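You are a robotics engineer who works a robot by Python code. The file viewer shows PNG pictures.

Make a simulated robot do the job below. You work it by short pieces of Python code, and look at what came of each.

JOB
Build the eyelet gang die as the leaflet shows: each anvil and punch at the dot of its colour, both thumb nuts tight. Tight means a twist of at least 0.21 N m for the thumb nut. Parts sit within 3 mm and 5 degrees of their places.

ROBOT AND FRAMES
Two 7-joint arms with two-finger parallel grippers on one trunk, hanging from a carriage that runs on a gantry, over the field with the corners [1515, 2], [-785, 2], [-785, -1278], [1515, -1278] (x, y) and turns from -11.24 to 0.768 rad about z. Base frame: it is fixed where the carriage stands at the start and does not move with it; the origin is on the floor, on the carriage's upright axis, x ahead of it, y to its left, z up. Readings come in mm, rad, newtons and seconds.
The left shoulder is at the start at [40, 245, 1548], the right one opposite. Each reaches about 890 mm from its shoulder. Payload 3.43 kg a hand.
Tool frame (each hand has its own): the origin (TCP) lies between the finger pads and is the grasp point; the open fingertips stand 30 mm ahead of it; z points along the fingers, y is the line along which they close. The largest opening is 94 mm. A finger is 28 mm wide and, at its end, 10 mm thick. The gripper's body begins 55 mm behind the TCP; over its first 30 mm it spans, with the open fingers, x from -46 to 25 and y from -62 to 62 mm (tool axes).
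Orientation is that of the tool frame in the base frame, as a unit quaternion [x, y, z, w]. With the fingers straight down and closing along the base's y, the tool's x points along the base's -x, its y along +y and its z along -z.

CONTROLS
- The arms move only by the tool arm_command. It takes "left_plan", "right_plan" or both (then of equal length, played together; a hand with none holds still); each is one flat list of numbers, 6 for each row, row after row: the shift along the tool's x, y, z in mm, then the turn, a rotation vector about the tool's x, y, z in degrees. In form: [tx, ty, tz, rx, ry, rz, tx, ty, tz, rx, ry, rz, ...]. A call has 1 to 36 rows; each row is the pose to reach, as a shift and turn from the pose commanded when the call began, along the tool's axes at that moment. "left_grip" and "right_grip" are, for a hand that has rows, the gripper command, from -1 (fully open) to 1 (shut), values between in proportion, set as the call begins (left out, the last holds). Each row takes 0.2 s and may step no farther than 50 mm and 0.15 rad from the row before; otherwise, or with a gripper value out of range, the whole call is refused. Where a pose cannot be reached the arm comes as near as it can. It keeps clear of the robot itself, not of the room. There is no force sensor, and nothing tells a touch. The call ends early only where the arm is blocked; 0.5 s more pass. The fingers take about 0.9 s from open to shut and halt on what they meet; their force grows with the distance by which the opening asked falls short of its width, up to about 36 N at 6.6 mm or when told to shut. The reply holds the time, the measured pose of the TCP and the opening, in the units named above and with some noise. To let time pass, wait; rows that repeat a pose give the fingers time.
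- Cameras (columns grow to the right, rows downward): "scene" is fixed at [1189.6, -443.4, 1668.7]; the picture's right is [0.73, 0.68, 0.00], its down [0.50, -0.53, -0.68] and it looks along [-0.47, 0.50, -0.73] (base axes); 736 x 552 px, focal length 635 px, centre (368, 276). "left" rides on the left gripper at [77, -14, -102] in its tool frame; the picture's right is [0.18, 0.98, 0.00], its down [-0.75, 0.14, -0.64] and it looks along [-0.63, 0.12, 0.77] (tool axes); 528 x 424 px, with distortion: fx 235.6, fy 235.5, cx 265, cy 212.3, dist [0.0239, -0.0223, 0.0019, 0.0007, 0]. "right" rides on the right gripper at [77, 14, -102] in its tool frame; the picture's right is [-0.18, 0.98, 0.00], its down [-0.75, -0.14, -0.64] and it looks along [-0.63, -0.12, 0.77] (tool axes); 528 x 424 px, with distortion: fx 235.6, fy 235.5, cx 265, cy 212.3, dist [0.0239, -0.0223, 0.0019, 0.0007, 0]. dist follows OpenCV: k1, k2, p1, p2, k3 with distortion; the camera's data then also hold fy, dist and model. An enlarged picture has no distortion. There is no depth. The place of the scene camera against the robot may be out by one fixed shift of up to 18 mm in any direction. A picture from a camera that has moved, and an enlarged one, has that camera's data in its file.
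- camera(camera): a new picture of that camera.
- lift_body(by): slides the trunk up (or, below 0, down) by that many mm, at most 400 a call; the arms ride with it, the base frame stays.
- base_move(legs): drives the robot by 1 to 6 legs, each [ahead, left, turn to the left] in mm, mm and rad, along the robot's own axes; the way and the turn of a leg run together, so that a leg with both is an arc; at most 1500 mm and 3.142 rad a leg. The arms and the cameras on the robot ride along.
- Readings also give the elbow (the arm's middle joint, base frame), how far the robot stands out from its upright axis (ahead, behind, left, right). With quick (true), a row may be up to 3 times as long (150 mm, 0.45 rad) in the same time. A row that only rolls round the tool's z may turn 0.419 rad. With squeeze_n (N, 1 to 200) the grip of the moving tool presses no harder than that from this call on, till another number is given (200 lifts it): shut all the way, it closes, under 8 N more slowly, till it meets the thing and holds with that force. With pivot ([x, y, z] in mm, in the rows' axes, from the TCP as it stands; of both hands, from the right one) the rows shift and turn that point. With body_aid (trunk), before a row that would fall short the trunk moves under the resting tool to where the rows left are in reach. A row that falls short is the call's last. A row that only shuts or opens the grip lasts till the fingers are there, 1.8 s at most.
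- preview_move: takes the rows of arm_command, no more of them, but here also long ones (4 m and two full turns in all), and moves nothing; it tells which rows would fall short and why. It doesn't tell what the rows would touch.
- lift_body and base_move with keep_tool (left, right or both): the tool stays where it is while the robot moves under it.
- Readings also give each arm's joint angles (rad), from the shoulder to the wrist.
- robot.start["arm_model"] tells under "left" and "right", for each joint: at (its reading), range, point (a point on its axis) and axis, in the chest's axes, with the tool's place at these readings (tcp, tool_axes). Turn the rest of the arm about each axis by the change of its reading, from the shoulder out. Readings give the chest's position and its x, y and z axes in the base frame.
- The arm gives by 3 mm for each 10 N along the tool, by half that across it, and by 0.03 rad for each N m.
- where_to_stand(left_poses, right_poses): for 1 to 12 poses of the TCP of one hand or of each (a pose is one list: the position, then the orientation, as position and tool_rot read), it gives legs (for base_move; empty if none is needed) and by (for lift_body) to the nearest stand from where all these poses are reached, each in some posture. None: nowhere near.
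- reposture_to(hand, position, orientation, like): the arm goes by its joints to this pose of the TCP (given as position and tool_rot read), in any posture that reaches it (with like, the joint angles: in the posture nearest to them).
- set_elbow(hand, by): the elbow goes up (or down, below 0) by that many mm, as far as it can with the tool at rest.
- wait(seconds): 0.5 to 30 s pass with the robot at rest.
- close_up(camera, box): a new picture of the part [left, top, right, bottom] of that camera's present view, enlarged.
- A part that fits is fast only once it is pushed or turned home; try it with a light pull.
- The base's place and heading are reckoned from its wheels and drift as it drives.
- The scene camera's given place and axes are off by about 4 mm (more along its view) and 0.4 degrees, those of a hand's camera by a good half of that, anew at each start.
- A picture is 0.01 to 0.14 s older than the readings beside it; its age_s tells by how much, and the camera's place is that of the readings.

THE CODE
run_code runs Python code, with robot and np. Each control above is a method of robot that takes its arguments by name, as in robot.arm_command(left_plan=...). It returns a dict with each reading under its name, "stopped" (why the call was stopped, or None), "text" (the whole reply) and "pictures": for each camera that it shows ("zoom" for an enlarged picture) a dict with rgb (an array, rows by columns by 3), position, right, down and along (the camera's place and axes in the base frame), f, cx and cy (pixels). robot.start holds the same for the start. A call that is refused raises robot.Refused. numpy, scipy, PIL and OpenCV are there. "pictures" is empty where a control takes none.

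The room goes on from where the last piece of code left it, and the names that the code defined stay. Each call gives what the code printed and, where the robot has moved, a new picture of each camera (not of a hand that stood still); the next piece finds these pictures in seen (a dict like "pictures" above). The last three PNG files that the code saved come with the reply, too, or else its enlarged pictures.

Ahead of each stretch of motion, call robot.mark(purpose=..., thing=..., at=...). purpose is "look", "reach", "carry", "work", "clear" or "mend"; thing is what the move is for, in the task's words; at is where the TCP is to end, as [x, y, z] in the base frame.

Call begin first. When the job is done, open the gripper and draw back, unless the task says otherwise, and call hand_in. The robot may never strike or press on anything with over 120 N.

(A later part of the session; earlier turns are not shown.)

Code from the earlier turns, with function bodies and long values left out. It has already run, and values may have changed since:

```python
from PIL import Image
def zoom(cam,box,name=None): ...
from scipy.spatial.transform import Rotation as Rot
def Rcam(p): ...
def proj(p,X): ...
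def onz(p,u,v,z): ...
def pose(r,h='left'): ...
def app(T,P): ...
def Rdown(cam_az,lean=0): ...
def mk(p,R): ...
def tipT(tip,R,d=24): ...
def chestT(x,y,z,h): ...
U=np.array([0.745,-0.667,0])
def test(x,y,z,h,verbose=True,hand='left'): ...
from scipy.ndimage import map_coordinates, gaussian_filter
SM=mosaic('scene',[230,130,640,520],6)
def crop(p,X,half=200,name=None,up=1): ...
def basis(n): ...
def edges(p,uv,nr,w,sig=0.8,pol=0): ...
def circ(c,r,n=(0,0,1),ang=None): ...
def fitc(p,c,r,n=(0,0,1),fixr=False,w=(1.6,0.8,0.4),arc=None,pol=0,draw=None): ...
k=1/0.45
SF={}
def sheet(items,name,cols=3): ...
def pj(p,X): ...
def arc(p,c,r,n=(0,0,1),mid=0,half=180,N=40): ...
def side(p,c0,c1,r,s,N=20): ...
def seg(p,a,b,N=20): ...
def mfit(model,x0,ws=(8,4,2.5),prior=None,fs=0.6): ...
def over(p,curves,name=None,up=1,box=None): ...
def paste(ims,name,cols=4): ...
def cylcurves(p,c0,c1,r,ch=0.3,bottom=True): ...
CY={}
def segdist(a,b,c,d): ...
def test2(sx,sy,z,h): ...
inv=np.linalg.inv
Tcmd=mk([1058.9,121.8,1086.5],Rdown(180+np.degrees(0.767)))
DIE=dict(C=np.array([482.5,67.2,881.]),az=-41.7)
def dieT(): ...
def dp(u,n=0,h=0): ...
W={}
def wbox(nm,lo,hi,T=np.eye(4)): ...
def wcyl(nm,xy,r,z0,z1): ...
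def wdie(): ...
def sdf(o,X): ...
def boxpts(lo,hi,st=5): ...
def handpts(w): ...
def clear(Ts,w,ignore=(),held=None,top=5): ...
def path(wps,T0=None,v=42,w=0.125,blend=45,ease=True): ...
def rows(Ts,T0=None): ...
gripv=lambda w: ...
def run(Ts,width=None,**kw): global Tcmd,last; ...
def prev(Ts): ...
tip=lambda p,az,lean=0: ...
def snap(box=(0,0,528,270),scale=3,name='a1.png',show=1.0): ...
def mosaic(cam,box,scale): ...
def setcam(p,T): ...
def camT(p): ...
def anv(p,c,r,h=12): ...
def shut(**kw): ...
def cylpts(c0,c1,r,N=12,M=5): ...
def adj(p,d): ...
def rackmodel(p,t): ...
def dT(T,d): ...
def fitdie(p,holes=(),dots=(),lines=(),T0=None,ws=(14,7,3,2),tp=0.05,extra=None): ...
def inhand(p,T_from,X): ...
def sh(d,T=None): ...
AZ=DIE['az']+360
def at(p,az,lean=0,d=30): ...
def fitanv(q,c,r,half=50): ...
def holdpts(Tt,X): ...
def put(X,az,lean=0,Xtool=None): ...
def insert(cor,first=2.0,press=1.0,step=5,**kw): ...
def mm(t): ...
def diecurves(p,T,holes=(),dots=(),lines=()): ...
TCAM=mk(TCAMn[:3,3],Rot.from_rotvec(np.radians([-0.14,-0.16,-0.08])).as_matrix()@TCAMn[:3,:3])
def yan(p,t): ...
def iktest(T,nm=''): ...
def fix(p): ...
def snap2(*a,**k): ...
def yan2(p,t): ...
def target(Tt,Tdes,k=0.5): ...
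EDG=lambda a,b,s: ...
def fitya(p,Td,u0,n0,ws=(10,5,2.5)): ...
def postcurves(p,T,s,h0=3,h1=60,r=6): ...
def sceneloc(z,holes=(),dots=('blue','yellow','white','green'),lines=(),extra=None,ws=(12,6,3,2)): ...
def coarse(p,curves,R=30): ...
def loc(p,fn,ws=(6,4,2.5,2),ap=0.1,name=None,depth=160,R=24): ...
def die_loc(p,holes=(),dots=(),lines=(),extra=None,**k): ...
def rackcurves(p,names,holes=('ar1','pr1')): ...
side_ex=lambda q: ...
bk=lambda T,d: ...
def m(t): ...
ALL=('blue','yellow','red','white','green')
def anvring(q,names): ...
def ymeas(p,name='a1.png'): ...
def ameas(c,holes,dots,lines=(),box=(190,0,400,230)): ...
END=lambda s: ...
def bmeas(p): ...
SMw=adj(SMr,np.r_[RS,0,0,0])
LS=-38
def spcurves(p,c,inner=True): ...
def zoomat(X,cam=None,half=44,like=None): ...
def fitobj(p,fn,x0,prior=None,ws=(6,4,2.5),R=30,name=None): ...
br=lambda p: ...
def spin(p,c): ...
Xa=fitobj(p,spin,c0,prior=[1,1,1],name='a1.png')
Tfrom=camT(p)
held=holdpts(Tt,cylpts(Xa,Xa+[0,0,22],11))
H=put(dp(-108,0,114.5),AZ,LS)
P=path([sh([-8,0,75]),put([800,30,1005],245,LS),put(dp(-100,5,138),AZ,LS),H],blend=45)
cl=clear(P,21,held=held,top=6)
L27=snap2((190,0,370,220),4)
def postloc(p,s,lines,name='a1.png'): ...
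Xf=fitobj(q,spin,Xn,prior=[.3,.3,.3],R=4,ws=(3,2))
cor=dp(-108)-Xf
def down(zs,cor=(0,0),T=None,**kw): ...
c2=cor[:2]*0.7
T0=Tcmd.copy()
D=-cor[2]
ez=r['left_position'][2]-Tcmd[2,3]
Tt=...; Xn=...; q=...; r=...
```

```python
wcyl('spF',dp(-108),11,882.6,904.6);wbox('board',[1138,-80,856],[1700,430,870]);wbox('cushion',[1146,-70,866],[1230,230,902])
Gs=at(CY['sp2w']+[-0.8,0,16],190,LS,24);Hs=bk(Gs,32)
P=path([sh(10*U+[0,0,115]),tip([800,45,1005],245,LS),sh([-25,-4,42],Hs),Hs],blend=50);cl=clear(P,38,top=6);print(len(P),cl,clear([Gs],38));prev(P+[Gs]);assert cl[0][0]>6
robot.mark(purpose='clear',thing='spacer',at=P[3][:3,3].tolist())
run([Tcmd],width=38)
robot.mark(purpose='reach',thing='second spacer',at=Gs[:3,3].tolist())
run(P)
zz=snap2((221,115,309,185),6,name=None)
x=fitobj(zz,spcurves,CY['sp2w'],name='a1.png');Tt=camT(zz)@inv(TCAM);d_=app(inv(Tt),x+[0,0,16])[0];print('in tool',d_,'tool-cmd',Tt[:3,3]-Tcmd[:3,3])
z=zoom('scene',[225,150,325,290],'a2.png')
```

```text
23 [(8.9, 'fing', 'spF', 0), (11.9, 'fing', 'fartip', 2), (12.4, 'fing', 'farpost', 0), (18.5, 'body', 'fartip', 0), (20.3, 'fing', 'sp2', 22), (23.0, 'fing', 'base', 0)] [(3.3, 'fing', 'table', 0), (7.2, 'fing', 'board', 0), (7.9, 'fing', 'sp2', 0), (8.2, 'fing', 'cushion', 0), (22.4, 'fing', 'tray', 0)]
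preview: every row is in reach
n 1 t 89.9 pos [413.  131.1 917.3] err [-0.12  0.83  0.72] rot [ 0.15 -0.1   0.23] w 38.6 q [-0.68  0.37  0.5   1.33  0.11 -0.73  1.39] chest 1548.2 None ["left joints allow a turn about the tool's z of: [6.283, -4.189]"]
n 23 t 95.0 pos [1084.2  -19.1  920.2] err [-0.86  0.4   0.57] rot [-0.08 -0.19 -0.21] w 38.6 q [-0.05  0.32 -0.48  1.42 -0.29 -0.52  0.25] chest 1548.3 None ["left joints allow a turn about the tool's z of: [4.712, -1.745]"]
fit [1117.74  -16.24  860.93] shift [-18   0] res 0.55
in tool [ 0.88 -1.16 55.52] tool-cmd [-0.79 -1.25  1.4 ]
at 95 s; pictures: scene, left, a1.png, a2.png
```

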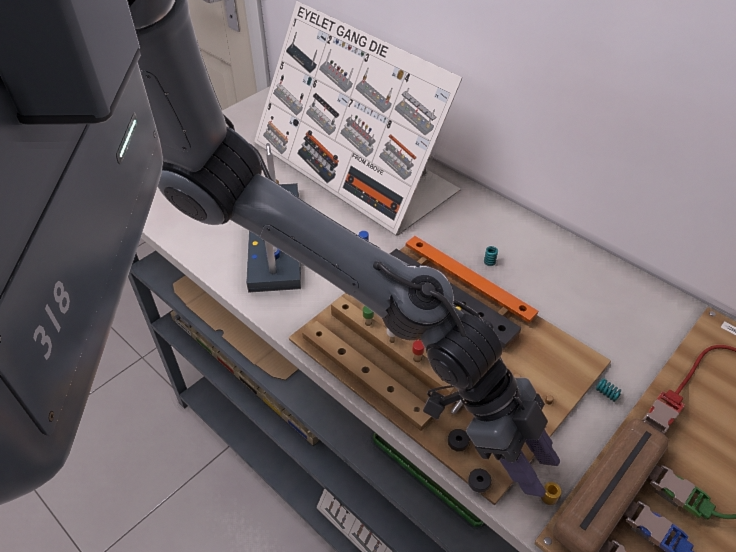

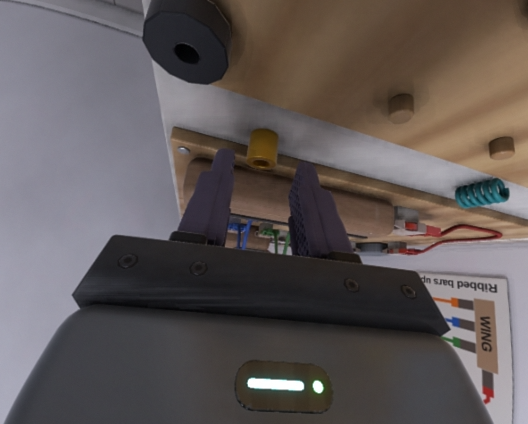

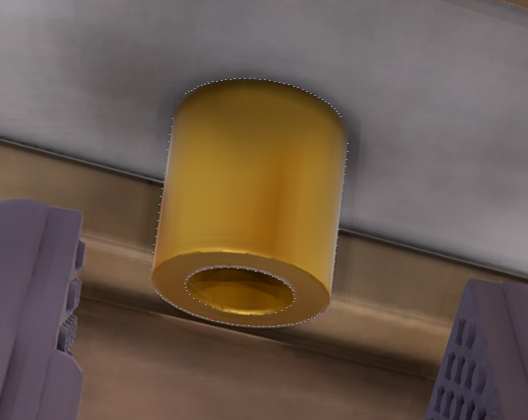

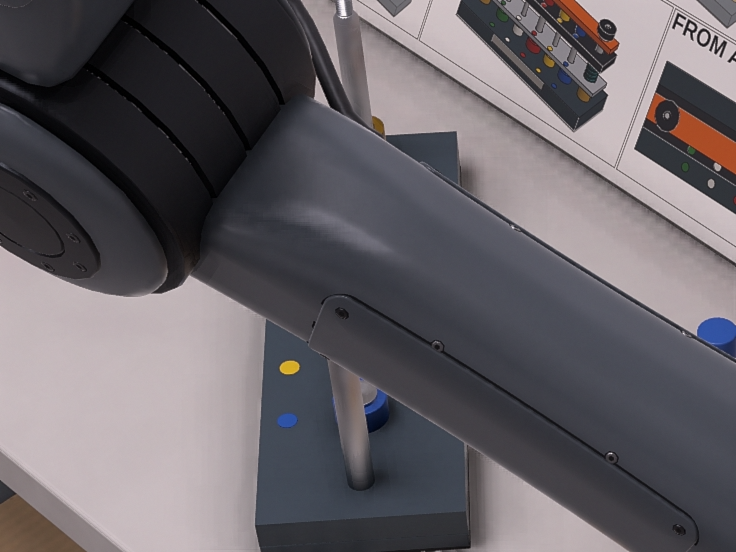

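```python
W.pop('sp2');G=Tcmd@mk([0.6,-1.1,31.8],np.eye(3));run(path([G],v=25));shut()
p=snap2((221,140,309,210),6,name=None);Tt=camT(p)@inv(TCAM)
Xa=fitobj(p,spin,app(Tt,[0,0,24])[0]-[0,0,16],prior=[1,1,1],name='a1.png');Tfrom=camT(p);Xt=app(inv(Tt),Xa)[0];print(Xt,app(inv(Tt),Xa+[0,0,16]))
held=holdpts(Tt,cylpts(Xa,Xa+[0,0,22],11))
for az in (228,245,260,280,300,318):
    print(az,clear([put(dp(108,0,h),az,LS) for h in (0,10,25)],32,ignore=('nearpost','base'),top=3))
```

```text
n 3 t 96.1 pos [1104.7  -18.4  894.5] err [ 0.63 -1.13  0.3 ] rot [-0.11 -0.23 -0.09] w 38.6 q [ 0.02  0.26 -0.51  1.26 -0.26 -0.46  0.21] chest 1548.3 None ["left joints allow a turn about the tool's z of: [4.887, -1.745]"]
n 1 t 96.8 pos [1104.5  -18.4  894.5] err [ 0.43 -1.13  0.3 ] rot [-0.16 -0.08  0.01] w 20.1 q [ 0.02  0.26 -0.51  1.27 -0.26 -0.46  0.21] chest 1548.3 None ["left joints allow a turn about the tool's z of: [4.887, -1.745]"]
fit [1118.16  -17.05  860.29] shift [-2  3] res 0.5
[ 9.63 -0.15 36.3 ] [[-0.25 -0.21 23.72]]
228 [(1.9, 'fing', 'a_blue', 0), (8.4, 'body', 'neartip', 0), (11.9, 'fing', 'neartip', 2)]
245 [(0.7, 'fing', 'a_blue', 0), (8.4, 'body', 'neartip', 0), (11.9, 'fing', 'neartip', 2)]
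260 [(2.7, 'fing', 'a_blue', 0), (8.4, 'body', 'neartip', 0), (11.9, 'fing', 'neartip', 2)]
280 [(7.4, 'fing', 'a_blue', 0), (8.4, 'body', 'neartip', 0), (11.9, 'fing', 'neartip', 2)]
300 [(8.4, 'body', 'neartip', 0), (11.9, 'fing', 'neartip', 2), (13.3, 'fing', 'a_blue', 0)]
318 [(8.4, 'body', 'neartip', 0), (11.9, 'fing', 'neartip', 2), (19.2, 'fing', 'a_blue', 0)]
at 97 s; pictures: scene, left, a1.png
```

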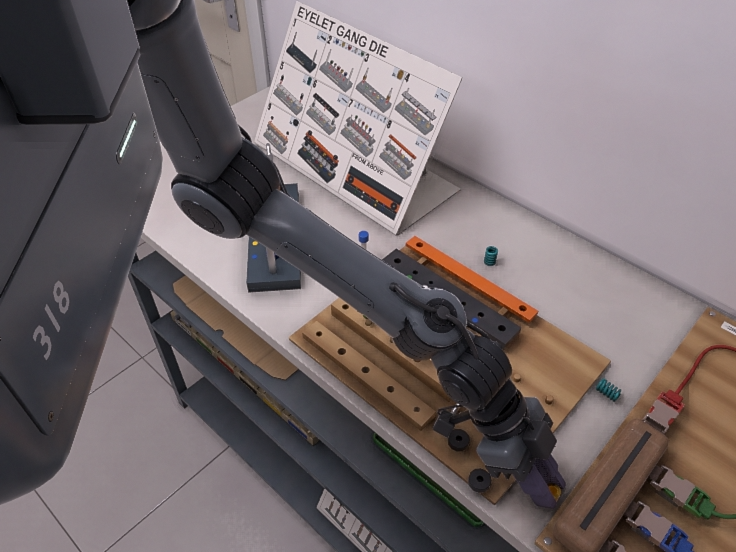

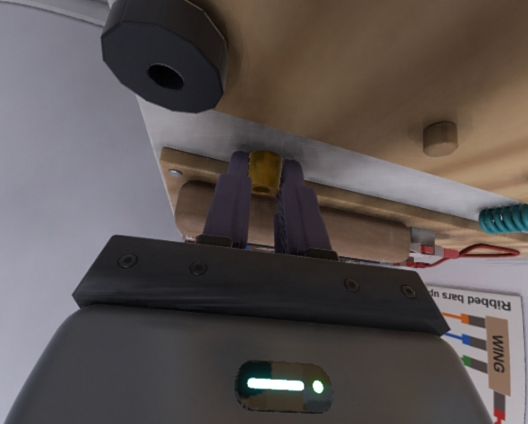

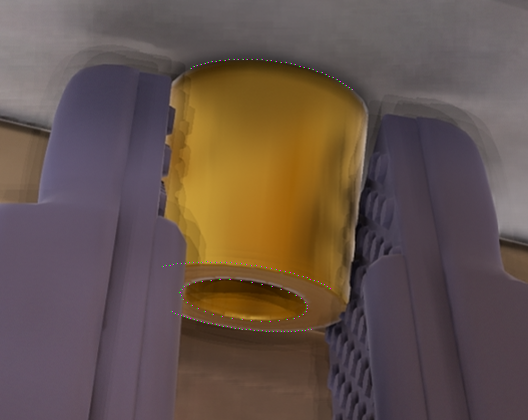

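```python
A2=305;H=put(dp(108,0,114.5),A2,LS)
P=path([sh([-8,0,80]),put([820,0,1005],245,LS),put(dp(112,2,138),A2,LS),H],blend=45);cl=clear(P,21,held=held,top=6);print(len(P),cl)
pv=robot.preview_move(left_plan=rows(P+[put(dp(108,0,h),A2,LS) for h in (80,40,0)]))['text'];print(pv);assert cl[0][0]>3 and 'every row' in pv
robot.mark(purpose='carry',thing='second spacer',at=put(dp(108,0,0),A2,LS)[:3,3].tolist())
run(P)
L29=snap2((190,0,400,220),3.5)
```

```text
20 [(7.8, 'held', 'neartip', 19), (10.4, 'fing', 'neartip', 19), (12.1, 'fing', 'cushion', 0), (14.6, 'held', 'board', 0), (18.4, 'held', 'cushion', 0), (20.7, 'held', 'table', 0)]
every row is in reach
n 20 t 101.3 pos [ 570.6  -16.2 1031.5] err [-0.36  0.17 -0.14] rot [-0.04  0.03 -0.01] w 20.1 q [-1.05  0.18  0.11  2.13  0.79 -0.87  0.85] chest 1548.1 None ["left joints allow a turn about the tool's z of: [6.109, -1.222]"]
at 101 s; pictures: scene, left, a1.png
```

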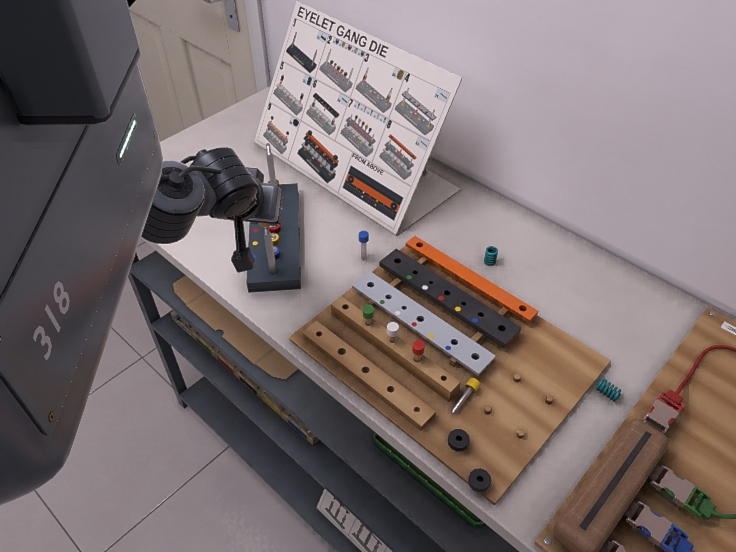

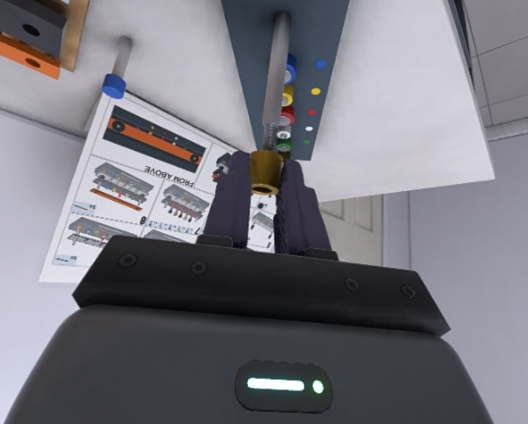

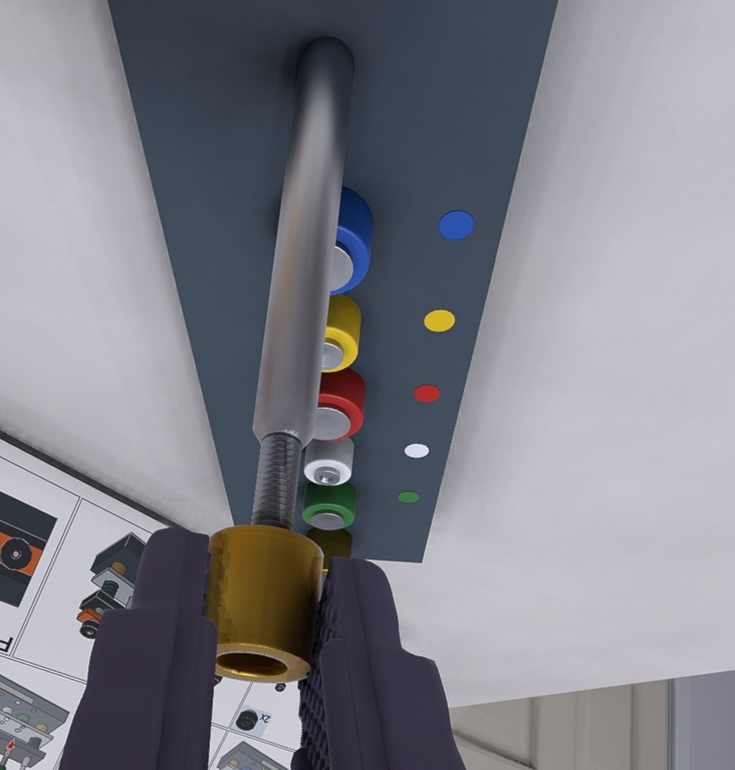

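```python
q,Tt=die_loc(L29,(),ALL,[EDG(-100,105,-1),EDG(-60,105,1)],lambda q:postcurves(q,dieT(),1,35,86))
Xn=inhand(q,Tfrom,Xa);Xf=fitobj(q,spin,Xn,prior=[.3,.3,.3],R=4,ws=(3,2));print(app(inv(dieT()),Xn),app(inv(dieT()),Xf));cor=dp(108)-Xf;print(cor)
assert np.hypot(*cor[:2])<2.5
c2=cor[:2]*0.7;T0=Tcmd.copy();D=-cor[2]
r=down([6,15,23,29,35],c2,T0)
if r['left_position'][2]-Tcmd[2,3]<3.5:
    r=down([45,62,80,96,107,D-2,D+1.2],c2,T0)
    L30=snap2((170,40,400,230),3,name=None)
    q,Tt=die_loc(L30,(),('blue',),[EDG(40,128,-1),EDG(40,128,1),END(1)],name='a1.png')
    Xn=inhand(q,Tfrom,Xa);print(app(inv(dieT()),Xn))
```

```text
loc shift [-6  4] adj [-0.8  -1.93 -0.83 -0.13  0.01 -0.12] res 0.11 tool-cmd [ 1.02 -0.2  -0.66] [ 0.03 -0.02 -0.01] tool-meas [ 1.38 -0.36 -0.53]
fit [563.48  -4.2  996.26] shift [-1 -1] res 0.27
[[108.9    0.56 113.84]] [[108.66   0.57 113.66]]
[  -0.87    0.02 -113.66]
n 5 t 102.7 pos [571.6 -15.1 997.2] err [1.25 1.25 0.56] rot [-0.09 -0.06 -0.03] w 20.4 q [-1.    0.16  0.1   2.01  0.74 -0.81  0.9 ] chest 1548.1 None ["left joints allow a turn about the tool's z of: [6.283, -1.222]"]
n 7 t 104.4 pos [571.2 -17.7 918.3] err [ 0.85 -1.35  1.53] rot [ 0.17 -0.03 -0.13] w 20.3 q [-0.86  0.15  0.08  1.72  0.67 -0.68  1.  ] chest 1548.0 None ["left joints allow a turn about the tool's z of: [6.283, -1.047]"]
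loc shift [-4  0] adj [-0.68 -0.32  0.38 -0.26 -0.03 -0.02] res 0.09 tool-cmd [ 1.56 -1.42  1.45] [-0.1  -0.13 -0.05] tool-meas [ 0.71 -0.07 -0.08]
[[109.75  -0.39   1.05]]
at 104 s; pictures: scene, left, a1.png
```

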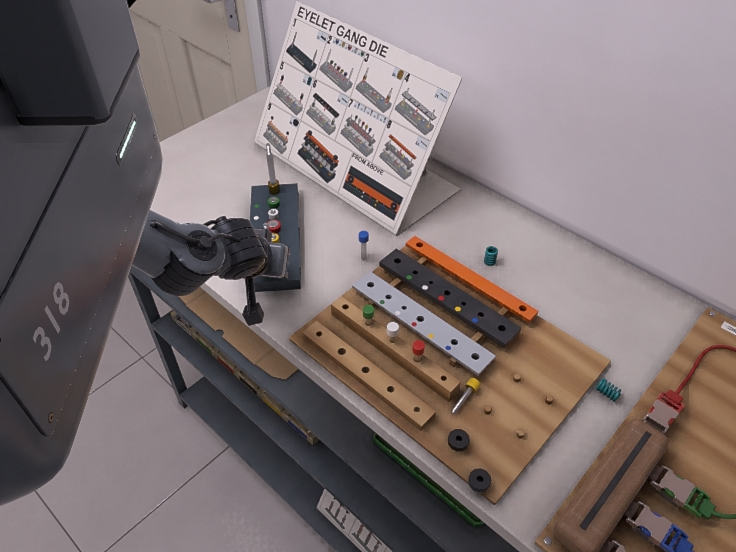

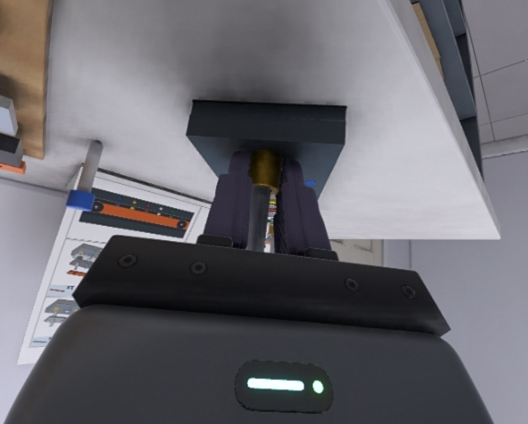

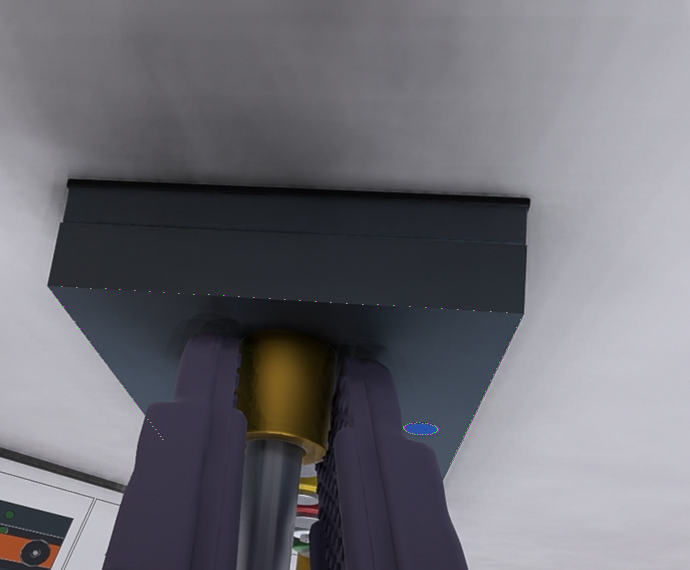

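```python
wcyl('spN',dp(108),11,882.6,904.6)
PL={'stripper':dict(holes={-108:6.37,-68:5.46,-34:4.46,0:6.46,68:5.96,108:6.37},dots=True),'black':dict(holes={-108:6.35,-68:4.85,-34:3.86,0:5.85,34:4.36,68:5.36,108:6.35},dots=True),'orange':dict(holes={-108:6.5,108:6.5},dots=False)}
def plT(t): return mk(t[:3],Rot.from_euler('zyx',[t[3],t[4] if len(t)>4 else 0,t[5] if len(t)>5 else 0],degrees=True).as_matrix())
def plcurves(p,nm,T,holes=None,dots=None,lines=()):
    n=T[:3,2];d=PL[nm];L=[arc(p,app(T,[u,0,0])[0],r,n) for u,r in d['holes'].items() if holes is None or u in holes]
    if d['dots']: L+=[arc(p,app(T,[u,d.get('dn',-15.4),0.23])[0],4.45,n) for u in (-68,-34,0,34,68) if dots is None or u in dots]
    L+=[seg(p,*app(T,[a,b]),N=30) for a,b in lines]
    return [(p,x) for x in L]
for nm,k1,k2,z0 in (('stripper','s1','s2',888),('black','k1','k2',893),('orange','o1','o2',889)):
    a,b=[onz(SMw,*proj(SM,SF[k_][0]),z0) for k_ in (k1,k2)]
    x,e=mfit(lambda t:plcurves(SMw,nm,plT(t)),[*(a+b)/2,np.degrees(np.arctan2(*(b-a)[1::-1]))],ws=(5,3,2));PL[nm]['T']=plT(x);print(nm,x,e)
def pl_pt(nm,u,v,dz=0): T=PL[nm]['T'];return app(inv(T),onz(SMw,u*k,v*k,T[2,3]+dz))[0]
print('stripper',pl_pt('stripper',330,421),pl_pt('stripper',669,656),pl_pt('stripper',717,610),pl_pt('stripper',669.5,662,-6))
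print('black',pl_pt('black',404,354),pl_pt('black',742,579),pl_pt('black',786,536),pl_pt('black',742,592,-12))
print('orange',pl_pt('orange',475,304),pl_pt('orange',810,512),pl_pt('orange',832,490),pl_pt('orange',810,521,-8))
sheet([crop(SMw,(u*k,v*k),70,up=3) for u,v in ((680,645),(750,575),(812,508))],'a1.png')
```

```text
stripper [814.26  85.2  888.35   0.08] 0.19589119980521874
black [814.05 153.2  894.33   0.07] 0.11193381461632182
orange [813.73 213.35 889.97   0.07] 0.0990592668805392
stripper [-128.32  -22.96    0.  ] [128.51 -21.83   0.  ] [129.81  21.66   0.  ] [129.17 -20.99  -6.  ]
black [-129.86  -21.25   -0.  ] [129.68 -23.14   0.  ] [130.54  19.91  -0.  ] [131.16 -22.   -12.  ]
orange [-129.28  -12.15    0.  ] [129.68 -12.01   0.  ] [129.92  11.24  -0.  ] [130.94 -11.26  -8.  ]
at 104 s; pictures: a1.png
```

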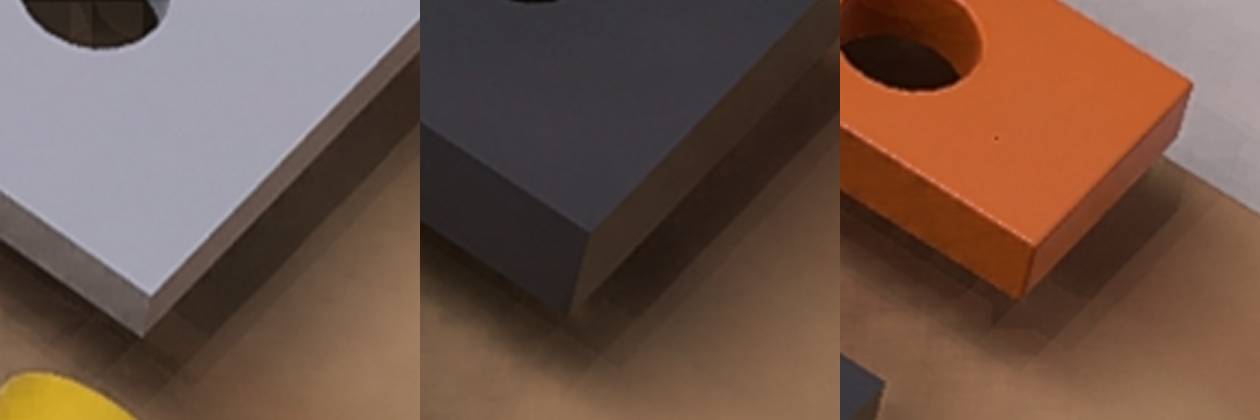

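```python
def wplate(nm,T,th,hw): W[nm]=('b',np.array([-130,-hw,-th]),np.array([130,hw,0.]),inv(T))
PL['stripper'].update(th=6,hw=22);PL['black'].update(th=12,hw=22);PL['orange'].update(th=8,hw=12)
for nm in PL: wplate(nm,PL[nm]['T'],PL[nm]['th'],PL[nm]['hw'])
Gp=tip(PL['stripper']['T'][:3,3]+[0,0,-12],360.08);Hp=sh([0,0,28],Gp)
P=path([sh([30,-38,62]),tip([740,40,975],340,-12),sh([0,0,70],Gp),Hp],blend=40);cl=clear(P,54,top=6);print(len(P),cl,clear([Gp],54))
Xt=app(inv(Gp),PL['stripper']['T'][:3,3])[0]
P2=path([sh([0,0,125],Gp),put(dp(0,0,142),AZ),put(dp(0,0,120),AZ),put(dp(0,0,28),AZ)],T0=Gp);prev(P+[Gp]+P2)
```

```text
14 [(13.5, 'fing', 'black', 13), (16.0, 'fing', 'p_white', 13), (16.8, 'fing', 'stripper', 13), (17.5, 'fing', 'spN', 0), (18.0, 'fing', 'base', 0), (20.0, 'fing', 'prack', 13)] [(5.0, 'fing', 'stripper', 0), (7.8, 'fing', 'black', 0), (8.9, 'fing', 'tray', 0), (13.7, 'fing', 'prack', 0), (16.0, 'fing', 'p_white', 0)]
preview: every row is in reach
at 104 s; pictures: scene
```

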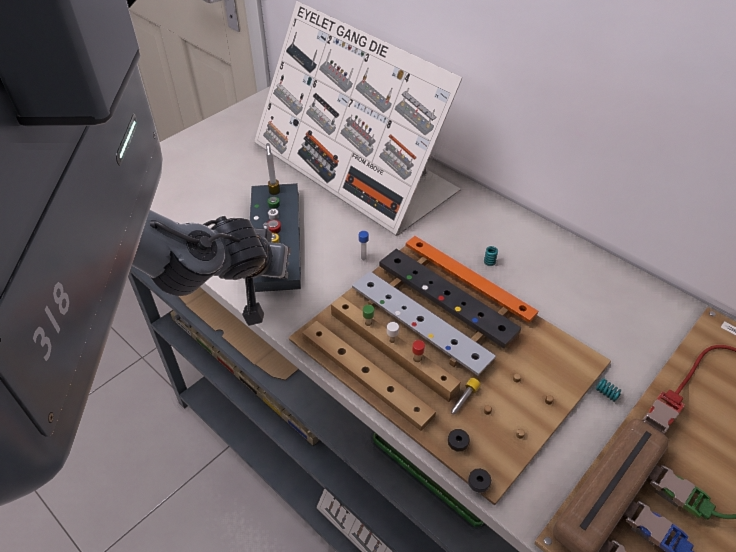

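```python
print(clear([Tcmd],54,top=3))
robot.mark(purpose='clear',thing='second spacer',at=P[2][:3,3].tolist())
run([Tcmd],width=54)
robot.mark(purpose='reach',thing='light stripper plate',at=Gp[:3,3].tolist())
run(P)
L31=snap2((120,0,420,280),3)
```

```text
[(2.5, 'fing', 'base', 0), (8.0, 'body', 'neartip', 0), (14.6, 'body', 'nearpost', 0)]
n 1 t 105.4 pos [568.8 -14.1 917.8] err [-1.55  2.25  1.03] rot [ 0.17 -0.03 -0.13] w 54.2 q [-0.85  0.15  0.08  1.71  0.66 -0.67  1.01] chest 1546.9 None ["left joints allow a turn about the tool's z of: [6.283, -1.047]"]
n 14 t 108.8 pos [815.6  84.8 934.2] err [ 1.34 -0.4  -0.15] rot [-0.34 -0.   -0.08] w 54.2 q [ 0.   -0.23  0.53  1.54  0.92 -1.33  0.93] chest 1546.6 None ["left joints allow a turn about the tool's z of: [6.283, 0.0]"]
at 109 s; pictures: scene, left, a1.png
```

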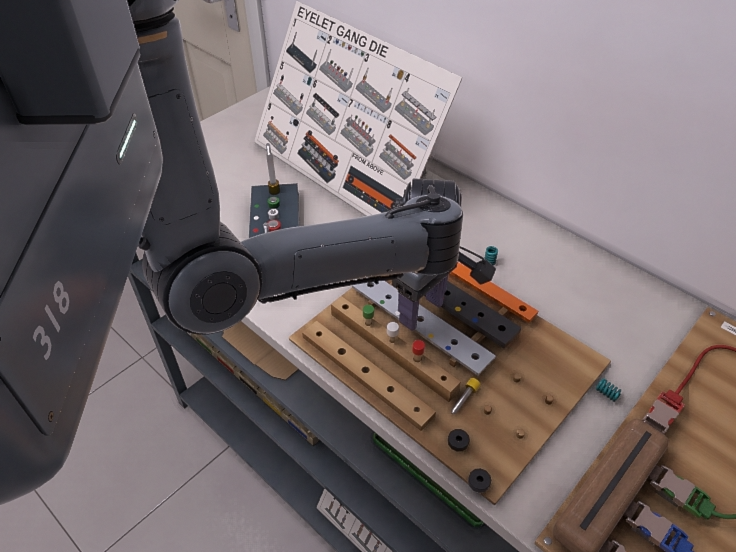

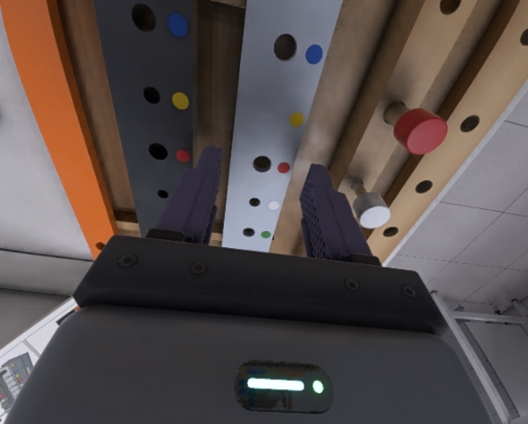

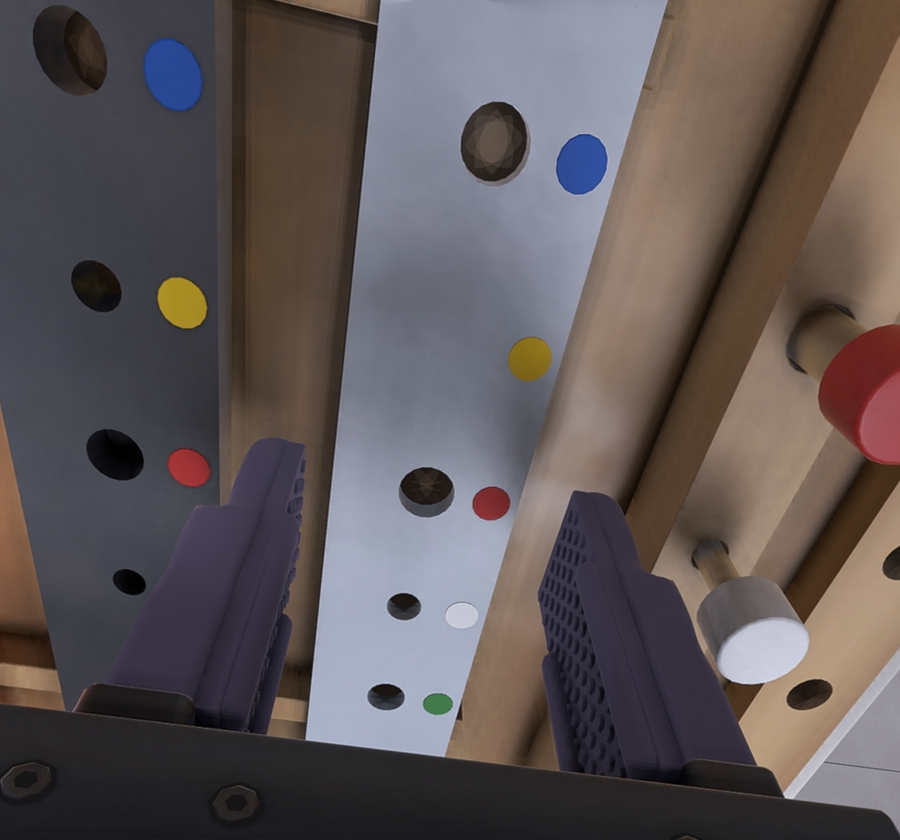

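```python
PLN=lambda a,b,s,hw=22:((a,hw*s,0),(b,hw*s,0))
def fitpl(p,nm,T0,holes,dots,lines=(),tp=0.15,R=24,name=None,ws=(6,4,2.5,2)):
    fn=lambda T:plcurves(p,nm,T,holes,dots,lines)
    s=coarse(p,fn(T0),R);d=(T0[:3,3]-p['position'])@Rcam(p)[:,2];x0=np.r_[Rcam(p)@np.r_[s*d/p['f'],0],0,0,0]
    x,e=mfit(lambda t:fn(dT(T0,t)),x0,ws=ws,prior=[5,5,5,tp,tp,2]);T=dT(T0,x);print('plate',T[:3,3],'az',round(np.degrees(np.arctan2(T[1,0],T[0,0])),2),'d',x,'res',round(e,2))
    if name: over(p,fn(T),name)
    return T
Tp=fitpl(L31,'stripper',PL['stripper']['T'],(-68,-34,0,68),None,[PLN(-70,75,1),PLN(-70,75,-1)]);Tt=camT(L31)@inv(TCAM)
D=inv(Tt)@Tp;print('plate in tool',D[:3,3],np.degrees(np.arctan2(D[1,0],D[0,0])),'tool-cmd',Tt[:3,3]-Tcmd[:3,3])
zz=zoomat(app(Tp,[34,0,0])[0],like=L31)
g=zz['rgb'].astype(float).mean(2);g=gaussian_filter(g,1.2)-gaussian_filter(g,25)
paste([Image.fromarray(zz['rgb']),Image.fromarray(np.clip(128+g*18,0,255).astype(np.uint8)).convert('RGB')],'a1.png');print(proj(zz,app(Tp,[34,0,0])[0]))
```

```text
plate [814.22  85.86 889.31] az 0.15 d [-0.04  0.66  0.95  0.12  0.09  0.07] res 0.14
plate in tool [-0.28 -0.75 45.51] -0.06893831213295436 tool-cmd [ 0.25 -0.03  0.47]
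[263.15 213.91]
at 109 s; pictures: a1.png
```

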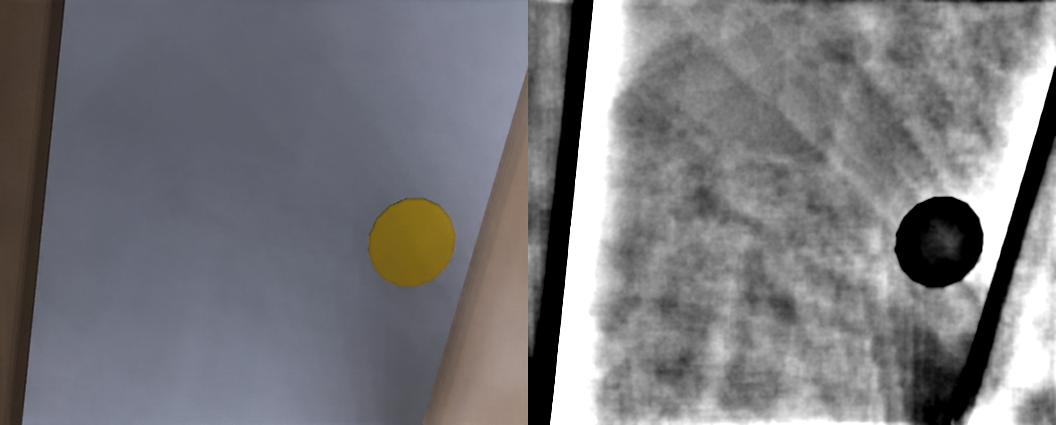

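```python
W.pop('stripper');G=Tcmd@mk([-0.3,-0.7,27.8],np.eye(3));run(path([G],v=25));shut()
L32=snap2((200,0,380,270),3,name=None);Tt=camT(L32)@inv(TCAM)
Tp=fitpl(L32,'stripper',Tp,(-68,-34,0,68),(34,68,0),[PLN(20,70,1),PLN(20,70,-1)],name='a1.png')
Dp=inv(Tt)@Tp;print('plate in tool',Dp[:3,3],np.degrees(Rot.from_matrix(Dp[:3,:3]@np.diag([1,-1,-1])).as_rotvec()))
```

```text
n 3 t 110.5 pos [814.2  86.4 905.9] err [ 0.24  0.5  -0.65] rot [-0.11 -0.   -0.08] w 54.2 q [-0.1  -0.16  0.5   1.5   0.39 -1.32  1.48] chest 1546.5 None ["left joints allow a turn about the tool's z of: [6.283, -0.524]"]
n 1 t 111.7 pos [814.1  86.8 906.2] err [ 0.14  0.9  -0.35] rot [0.   0.   0.03] w 43.8 q [-0.1  -0.16  0.5   1.51  0.39 -1.32  1.48] chest 1546.5 None ["left joints allow a turn about the tool's z of: [6.283, -0.524]"]
plate [815.2   85.24 888.51] az 0.31 d [ 0.98 -0.62 -0.8   0.03 -0.19  0.16] res 0.17
plate in tool [ 0.75  0.06 18.88] [ 0.39  0.05 -0.09]
at 112 s; pictures: scene, left, a1.png
```

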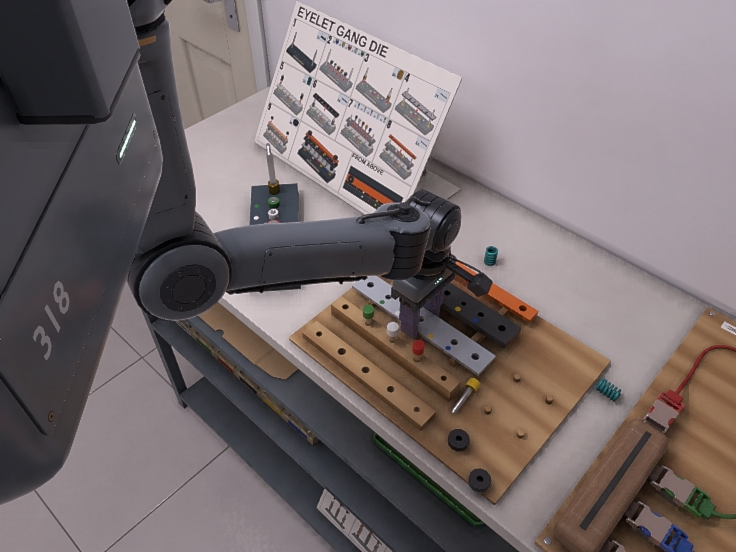

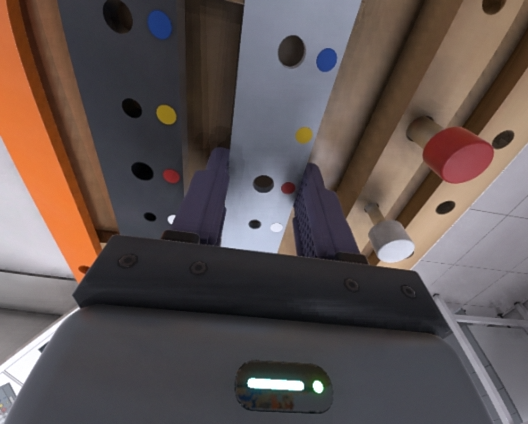

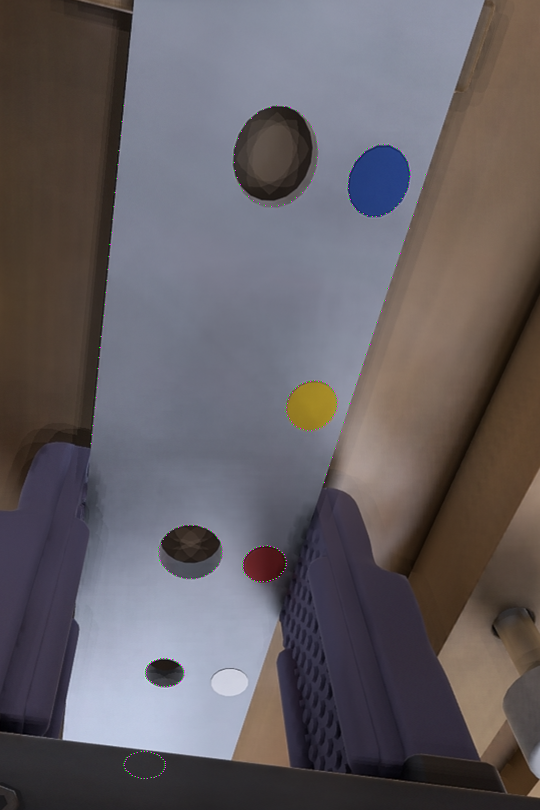

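```python
Xt=Dp[:3,3].copy();held=app(Dp,boxpts([-130,-22,-6],[130,22,0],6))
H=put(dp(0,0,122),AZ)
P=path([sh([0,0,40]),put([790,85,1022],355),put(dp(0,0,146),AZ),H],blend=45);cl=clear(P,44,held=held,top=6);print(len(P),cl);prev(P);assert cl[0][0]>4
robot.mark(purpose='carry',thing='light stripper plate',at=put(dp(0,0,28),AZ)[:3,3].tolist())
run(P)
L33=snap2((150,0,380,270),3)
zs=zoom('scene',[215,150,335,280],'a2.png')
```

```text
13 [(4.9, 'held', 'fartip', 12), (5.1, 'held', 'neartip', 12), (13.5, 'fing', 'black', 0), (21.7, 'fing', 'p_white', 0), (23.6, 'fing', 'prack', 0), (23.9, 'held', 'farpost', 12)]
preview: every row is in reach
n 13 t 114.7 pos [ 484.1   69.  1024.2] err [2.52 0.66 0.72] rot [-0.11  0.04  0.22] w 43.8 q [-0.03 -0.09  1.45  1.76  0.13 -1.68  0.07] chest 1546.5 None ["left joints allow a turn about the tool's z of: [4.014, -3.84]"]
at 115 s; pictures: scene, left, a1.png, a2.png
```

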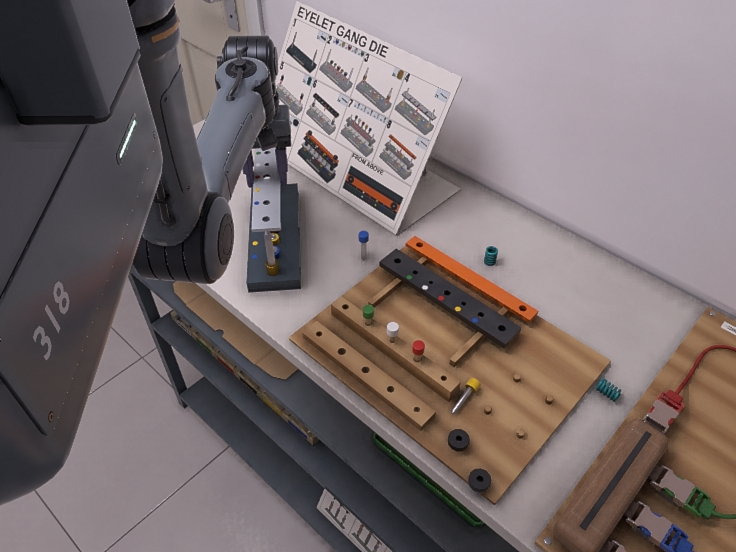

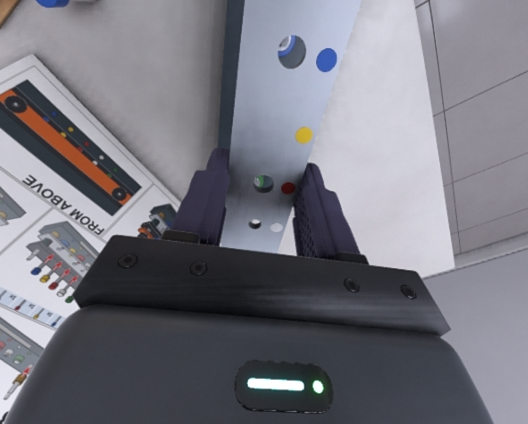

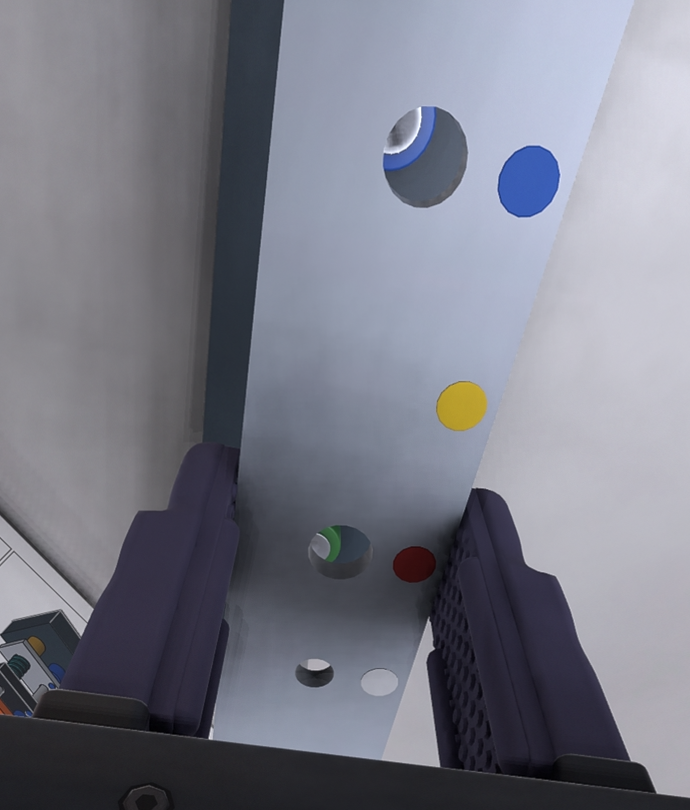

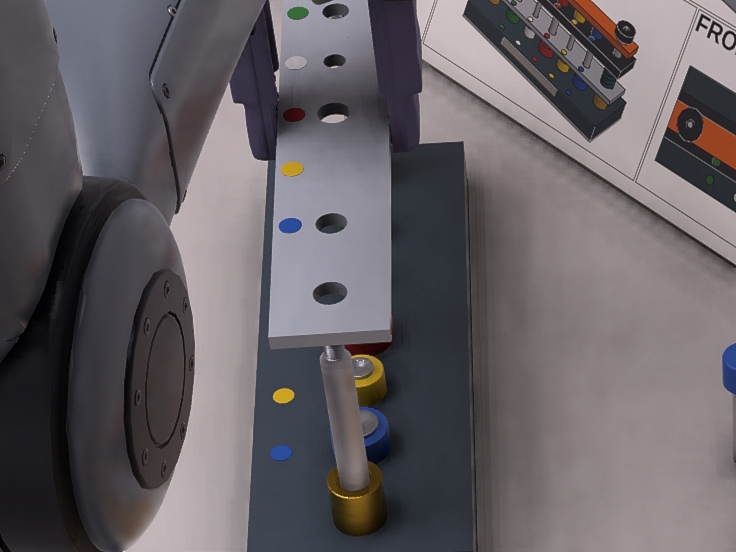

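```python
def arcw(p,c,r,a0,a1,N=30): return pj(p,circ(c,r,(0,0,1),np.radians(np.linspace(a0,a1,N)+DIE['az'])))  # angles in die axes
def visarc(p,c,r,holeC,holeR):
    pts=circ(c,r,(0,0,1),np.linspace(0,2*np.pi,180));o=p['position'];ok=np.ones(180,bool)
    for hc in holeC:
        X=o+(pts-o)*((hc[2]-o[2])/(pts[:,2]-o[2]))[:,None];ok&=np.linalg.norm(X[:,:2]-hc[:2],axis=1)<holeR-1.0
    return np.linspace(0,2*np.pi,180)[ok]
Tt=camT(L33)@inv(TCAM)
Tp=fitpl(L33,'stripper',Tt@Dp,(-34,0,68),(34,68,0),[PLN(20,70,1),PLN(20,70,-1)]);Dp2=inv(Tt)@Tp;print('in tool',Dp2[:3,3])
hc=app(Tp,[[68,0,0],[68,0,-6]]);A1=visarc(L33,dp(68,0,13.85),8,hc,5.96);A2_=visarc(L33,dp(68,0,11.8),11.9,hc,5.96)
def fn(q): return diecurves(q,dieT(),(),(),[EDG(-35,85,1)])+[(q,pj(q,circ(dp(68,0,13.85),8,(0,0,1),A1))),(q,pj(q,circ(dp(68,0,11.8),11.9,(0,0,1),A2_)))]
q,Tt=loc(L33,fn,name='a1.png',depth=230,R=10,ap=0.05,ws=(3,2))
Dd=inv(dieT())@Tt@Dp2;print('hand cam: plate in die',Dd[:3,3],'holes',app(Dd,[[-108,0,0],[108,0,0]]))
zs['Tcmd']=zs['Tm']=np.eye(4);SOFF=np.array([1.7,3.1,1.3,0,0,-0.07])
zq,cv=sceneloc(zs,(),('blue','yellow'),[EDG(-120,100,1)],lambda q:postcurves(q,dieT(),1,30,86))
T0=dieT()@Dd;m=lambda t:plcurves(zq,'stripper',dT(T0,t),(-34,0,68,108),(-68,-34,0,34,68))
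x,e=mfit(m,np.zeros(6),ws=(6,3,2),prior=[2,2,0.3,.1,.1,1]);Ds=inv(dieT())@dT(T0,x);print('scene: plate in die',Ds[:3,3],app(Ds,[[-108,0,0],[108,0,0]]),e)
over(zq,cv+m(x),'a2.png')
```

```text
plate [ 484.09   68.96 1005.43] az -41.32 d [-0.03  0.04 -0.02  0.03  0.01 -0.01] res 0.21
in tool [ 0.69  0.05 18.9 ]
loc shift [-5  4] adj [ 0.12 -1.9   1.15 -0.    0.01 -0.04] res 0.36 tool-cmd [ 2.14 -0.72  2.  ] [-0.09 -0.    0.37] tool-meas [-0.38 -1.37  1.28]
hand cam: plate in die [  2.04   0.89 123.98] holes [[-105.96    0.05  123.83]
 [ 110.04    1.73  124.14]]
scene adj [-5.64  5.39 -7.54 -0.    0.    0.09] 0.19201429346105559
scene: plate in die [ -6.5    0.02 114.13] [[-114.49   -0.88  113.95]
 [ 101.5     0.93  114.31]] 0.1403219004071708
at 115 s; pictures: a1.png, a2.png
```

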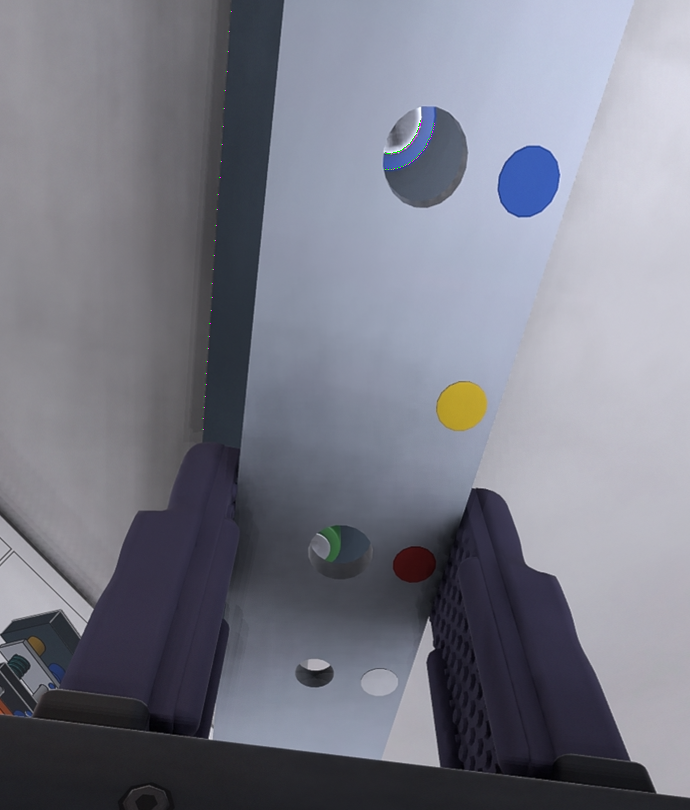

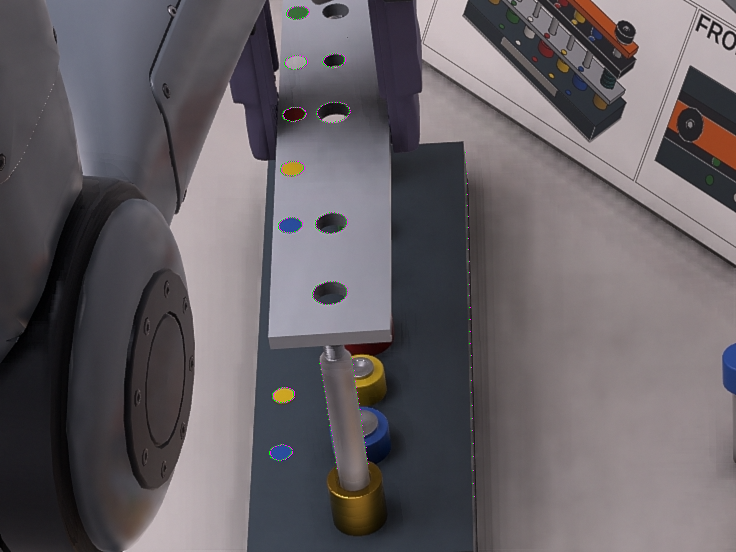

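```python
Rd=dieT()[:3,:3]
def adjcmd(du,dn,dyaw=0,dz=0,T=None):
    T=Tcmd if T is None else T
    return mk(T[:3,3]+Rd@[du,dn,dz],Rot.from_rotvec([0,0,np.radians(dyaw)]).as_matrix()@T[:3,:3])
T0=adjcmd(-1.8,-0.7,-0.35)
r=down([2,6,12,19],T=T0)
L34=snap2((150,0,380,270),3,name=None);zs=zoom('scene',[215,150,335,280],'a2.png')
def plmeas(p,nm,holes,dots,thr=(68,),name='a1.png'):
    Tt=camT(p)@inv(TCAM);Tp=fitpl(p,nm,Tt@Dp,holes,dots,[PLN(20,70,1),PLN(20,70,-1)],R=4);Dp2=inv(Tt)@Tp
    hc=app(Tp,[[68,0,0],[68,0,-PL[nm]['th']]]);A1=visarc(p,dp(68,0,13.85),8,hc,5.96);A2_=visarc(p,dp(68,0,11.8),11.9,hc,5.96)
    def fn(q): return diecurves(q,dieT(),(),(),[EDG(-25,80,1)])+[(q,pj(q,circ(dp(68,0,h),rr,(0,0,1),A))) for h,rr,A in ((13.85,8,A1),(11.8,11.9,A2_)) if len(A)>4]
    q,Tt=loc(p,fn,name=name,depth=230,R=10,ap=0.05,ws=(3,2));Dd=inv(dieT())@Tt@Dp2;print('in tool',Dp2[:3,3],'plate in die',Dd[:3,3],'holes',app(Dd,[[-108,0,0],[108,0,0]]));return Dd
Dd=plmeas(L34,'stripper',(-34,0,68),(34,68,0))
```

```text
n 4 t 115.8 pos [ 480.4   71.1 1005.2] err [0.62 2.08 0.72] rot [-0.11  0.04  0.06] w 43.8 q [-0.02 -0.08  1.46  1.7   0.13 -1.62  0.05] chest 1546.5 None ["left joints allow a turn about the tool's z of: [4.189, -4.014]"]
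plate [480.98  69.13 985.09] az -41.91 d [-0.03  0.04 -0.    0.03  0.01 -0.01] res 0.19
loc shift [-4  2] adj [ 0.09 -1.54  2.99 -0.    0.    0.  ] res 0.24 tool-cmd [ 0.82 -0.92  2.5 ] [-0.05  0.1   0.17] tool-meas [ 0.2  -3.01  1.78]
in tool [ 0.7   0.04 18.89] plate in die [ -0.63  -0.86 105.49] holes [[-108.63   -0.67  105.54]
 [ 107.37   -1.06  105.44]]
at 116 s; pictures: scene, left, a2.png, a1.png
```

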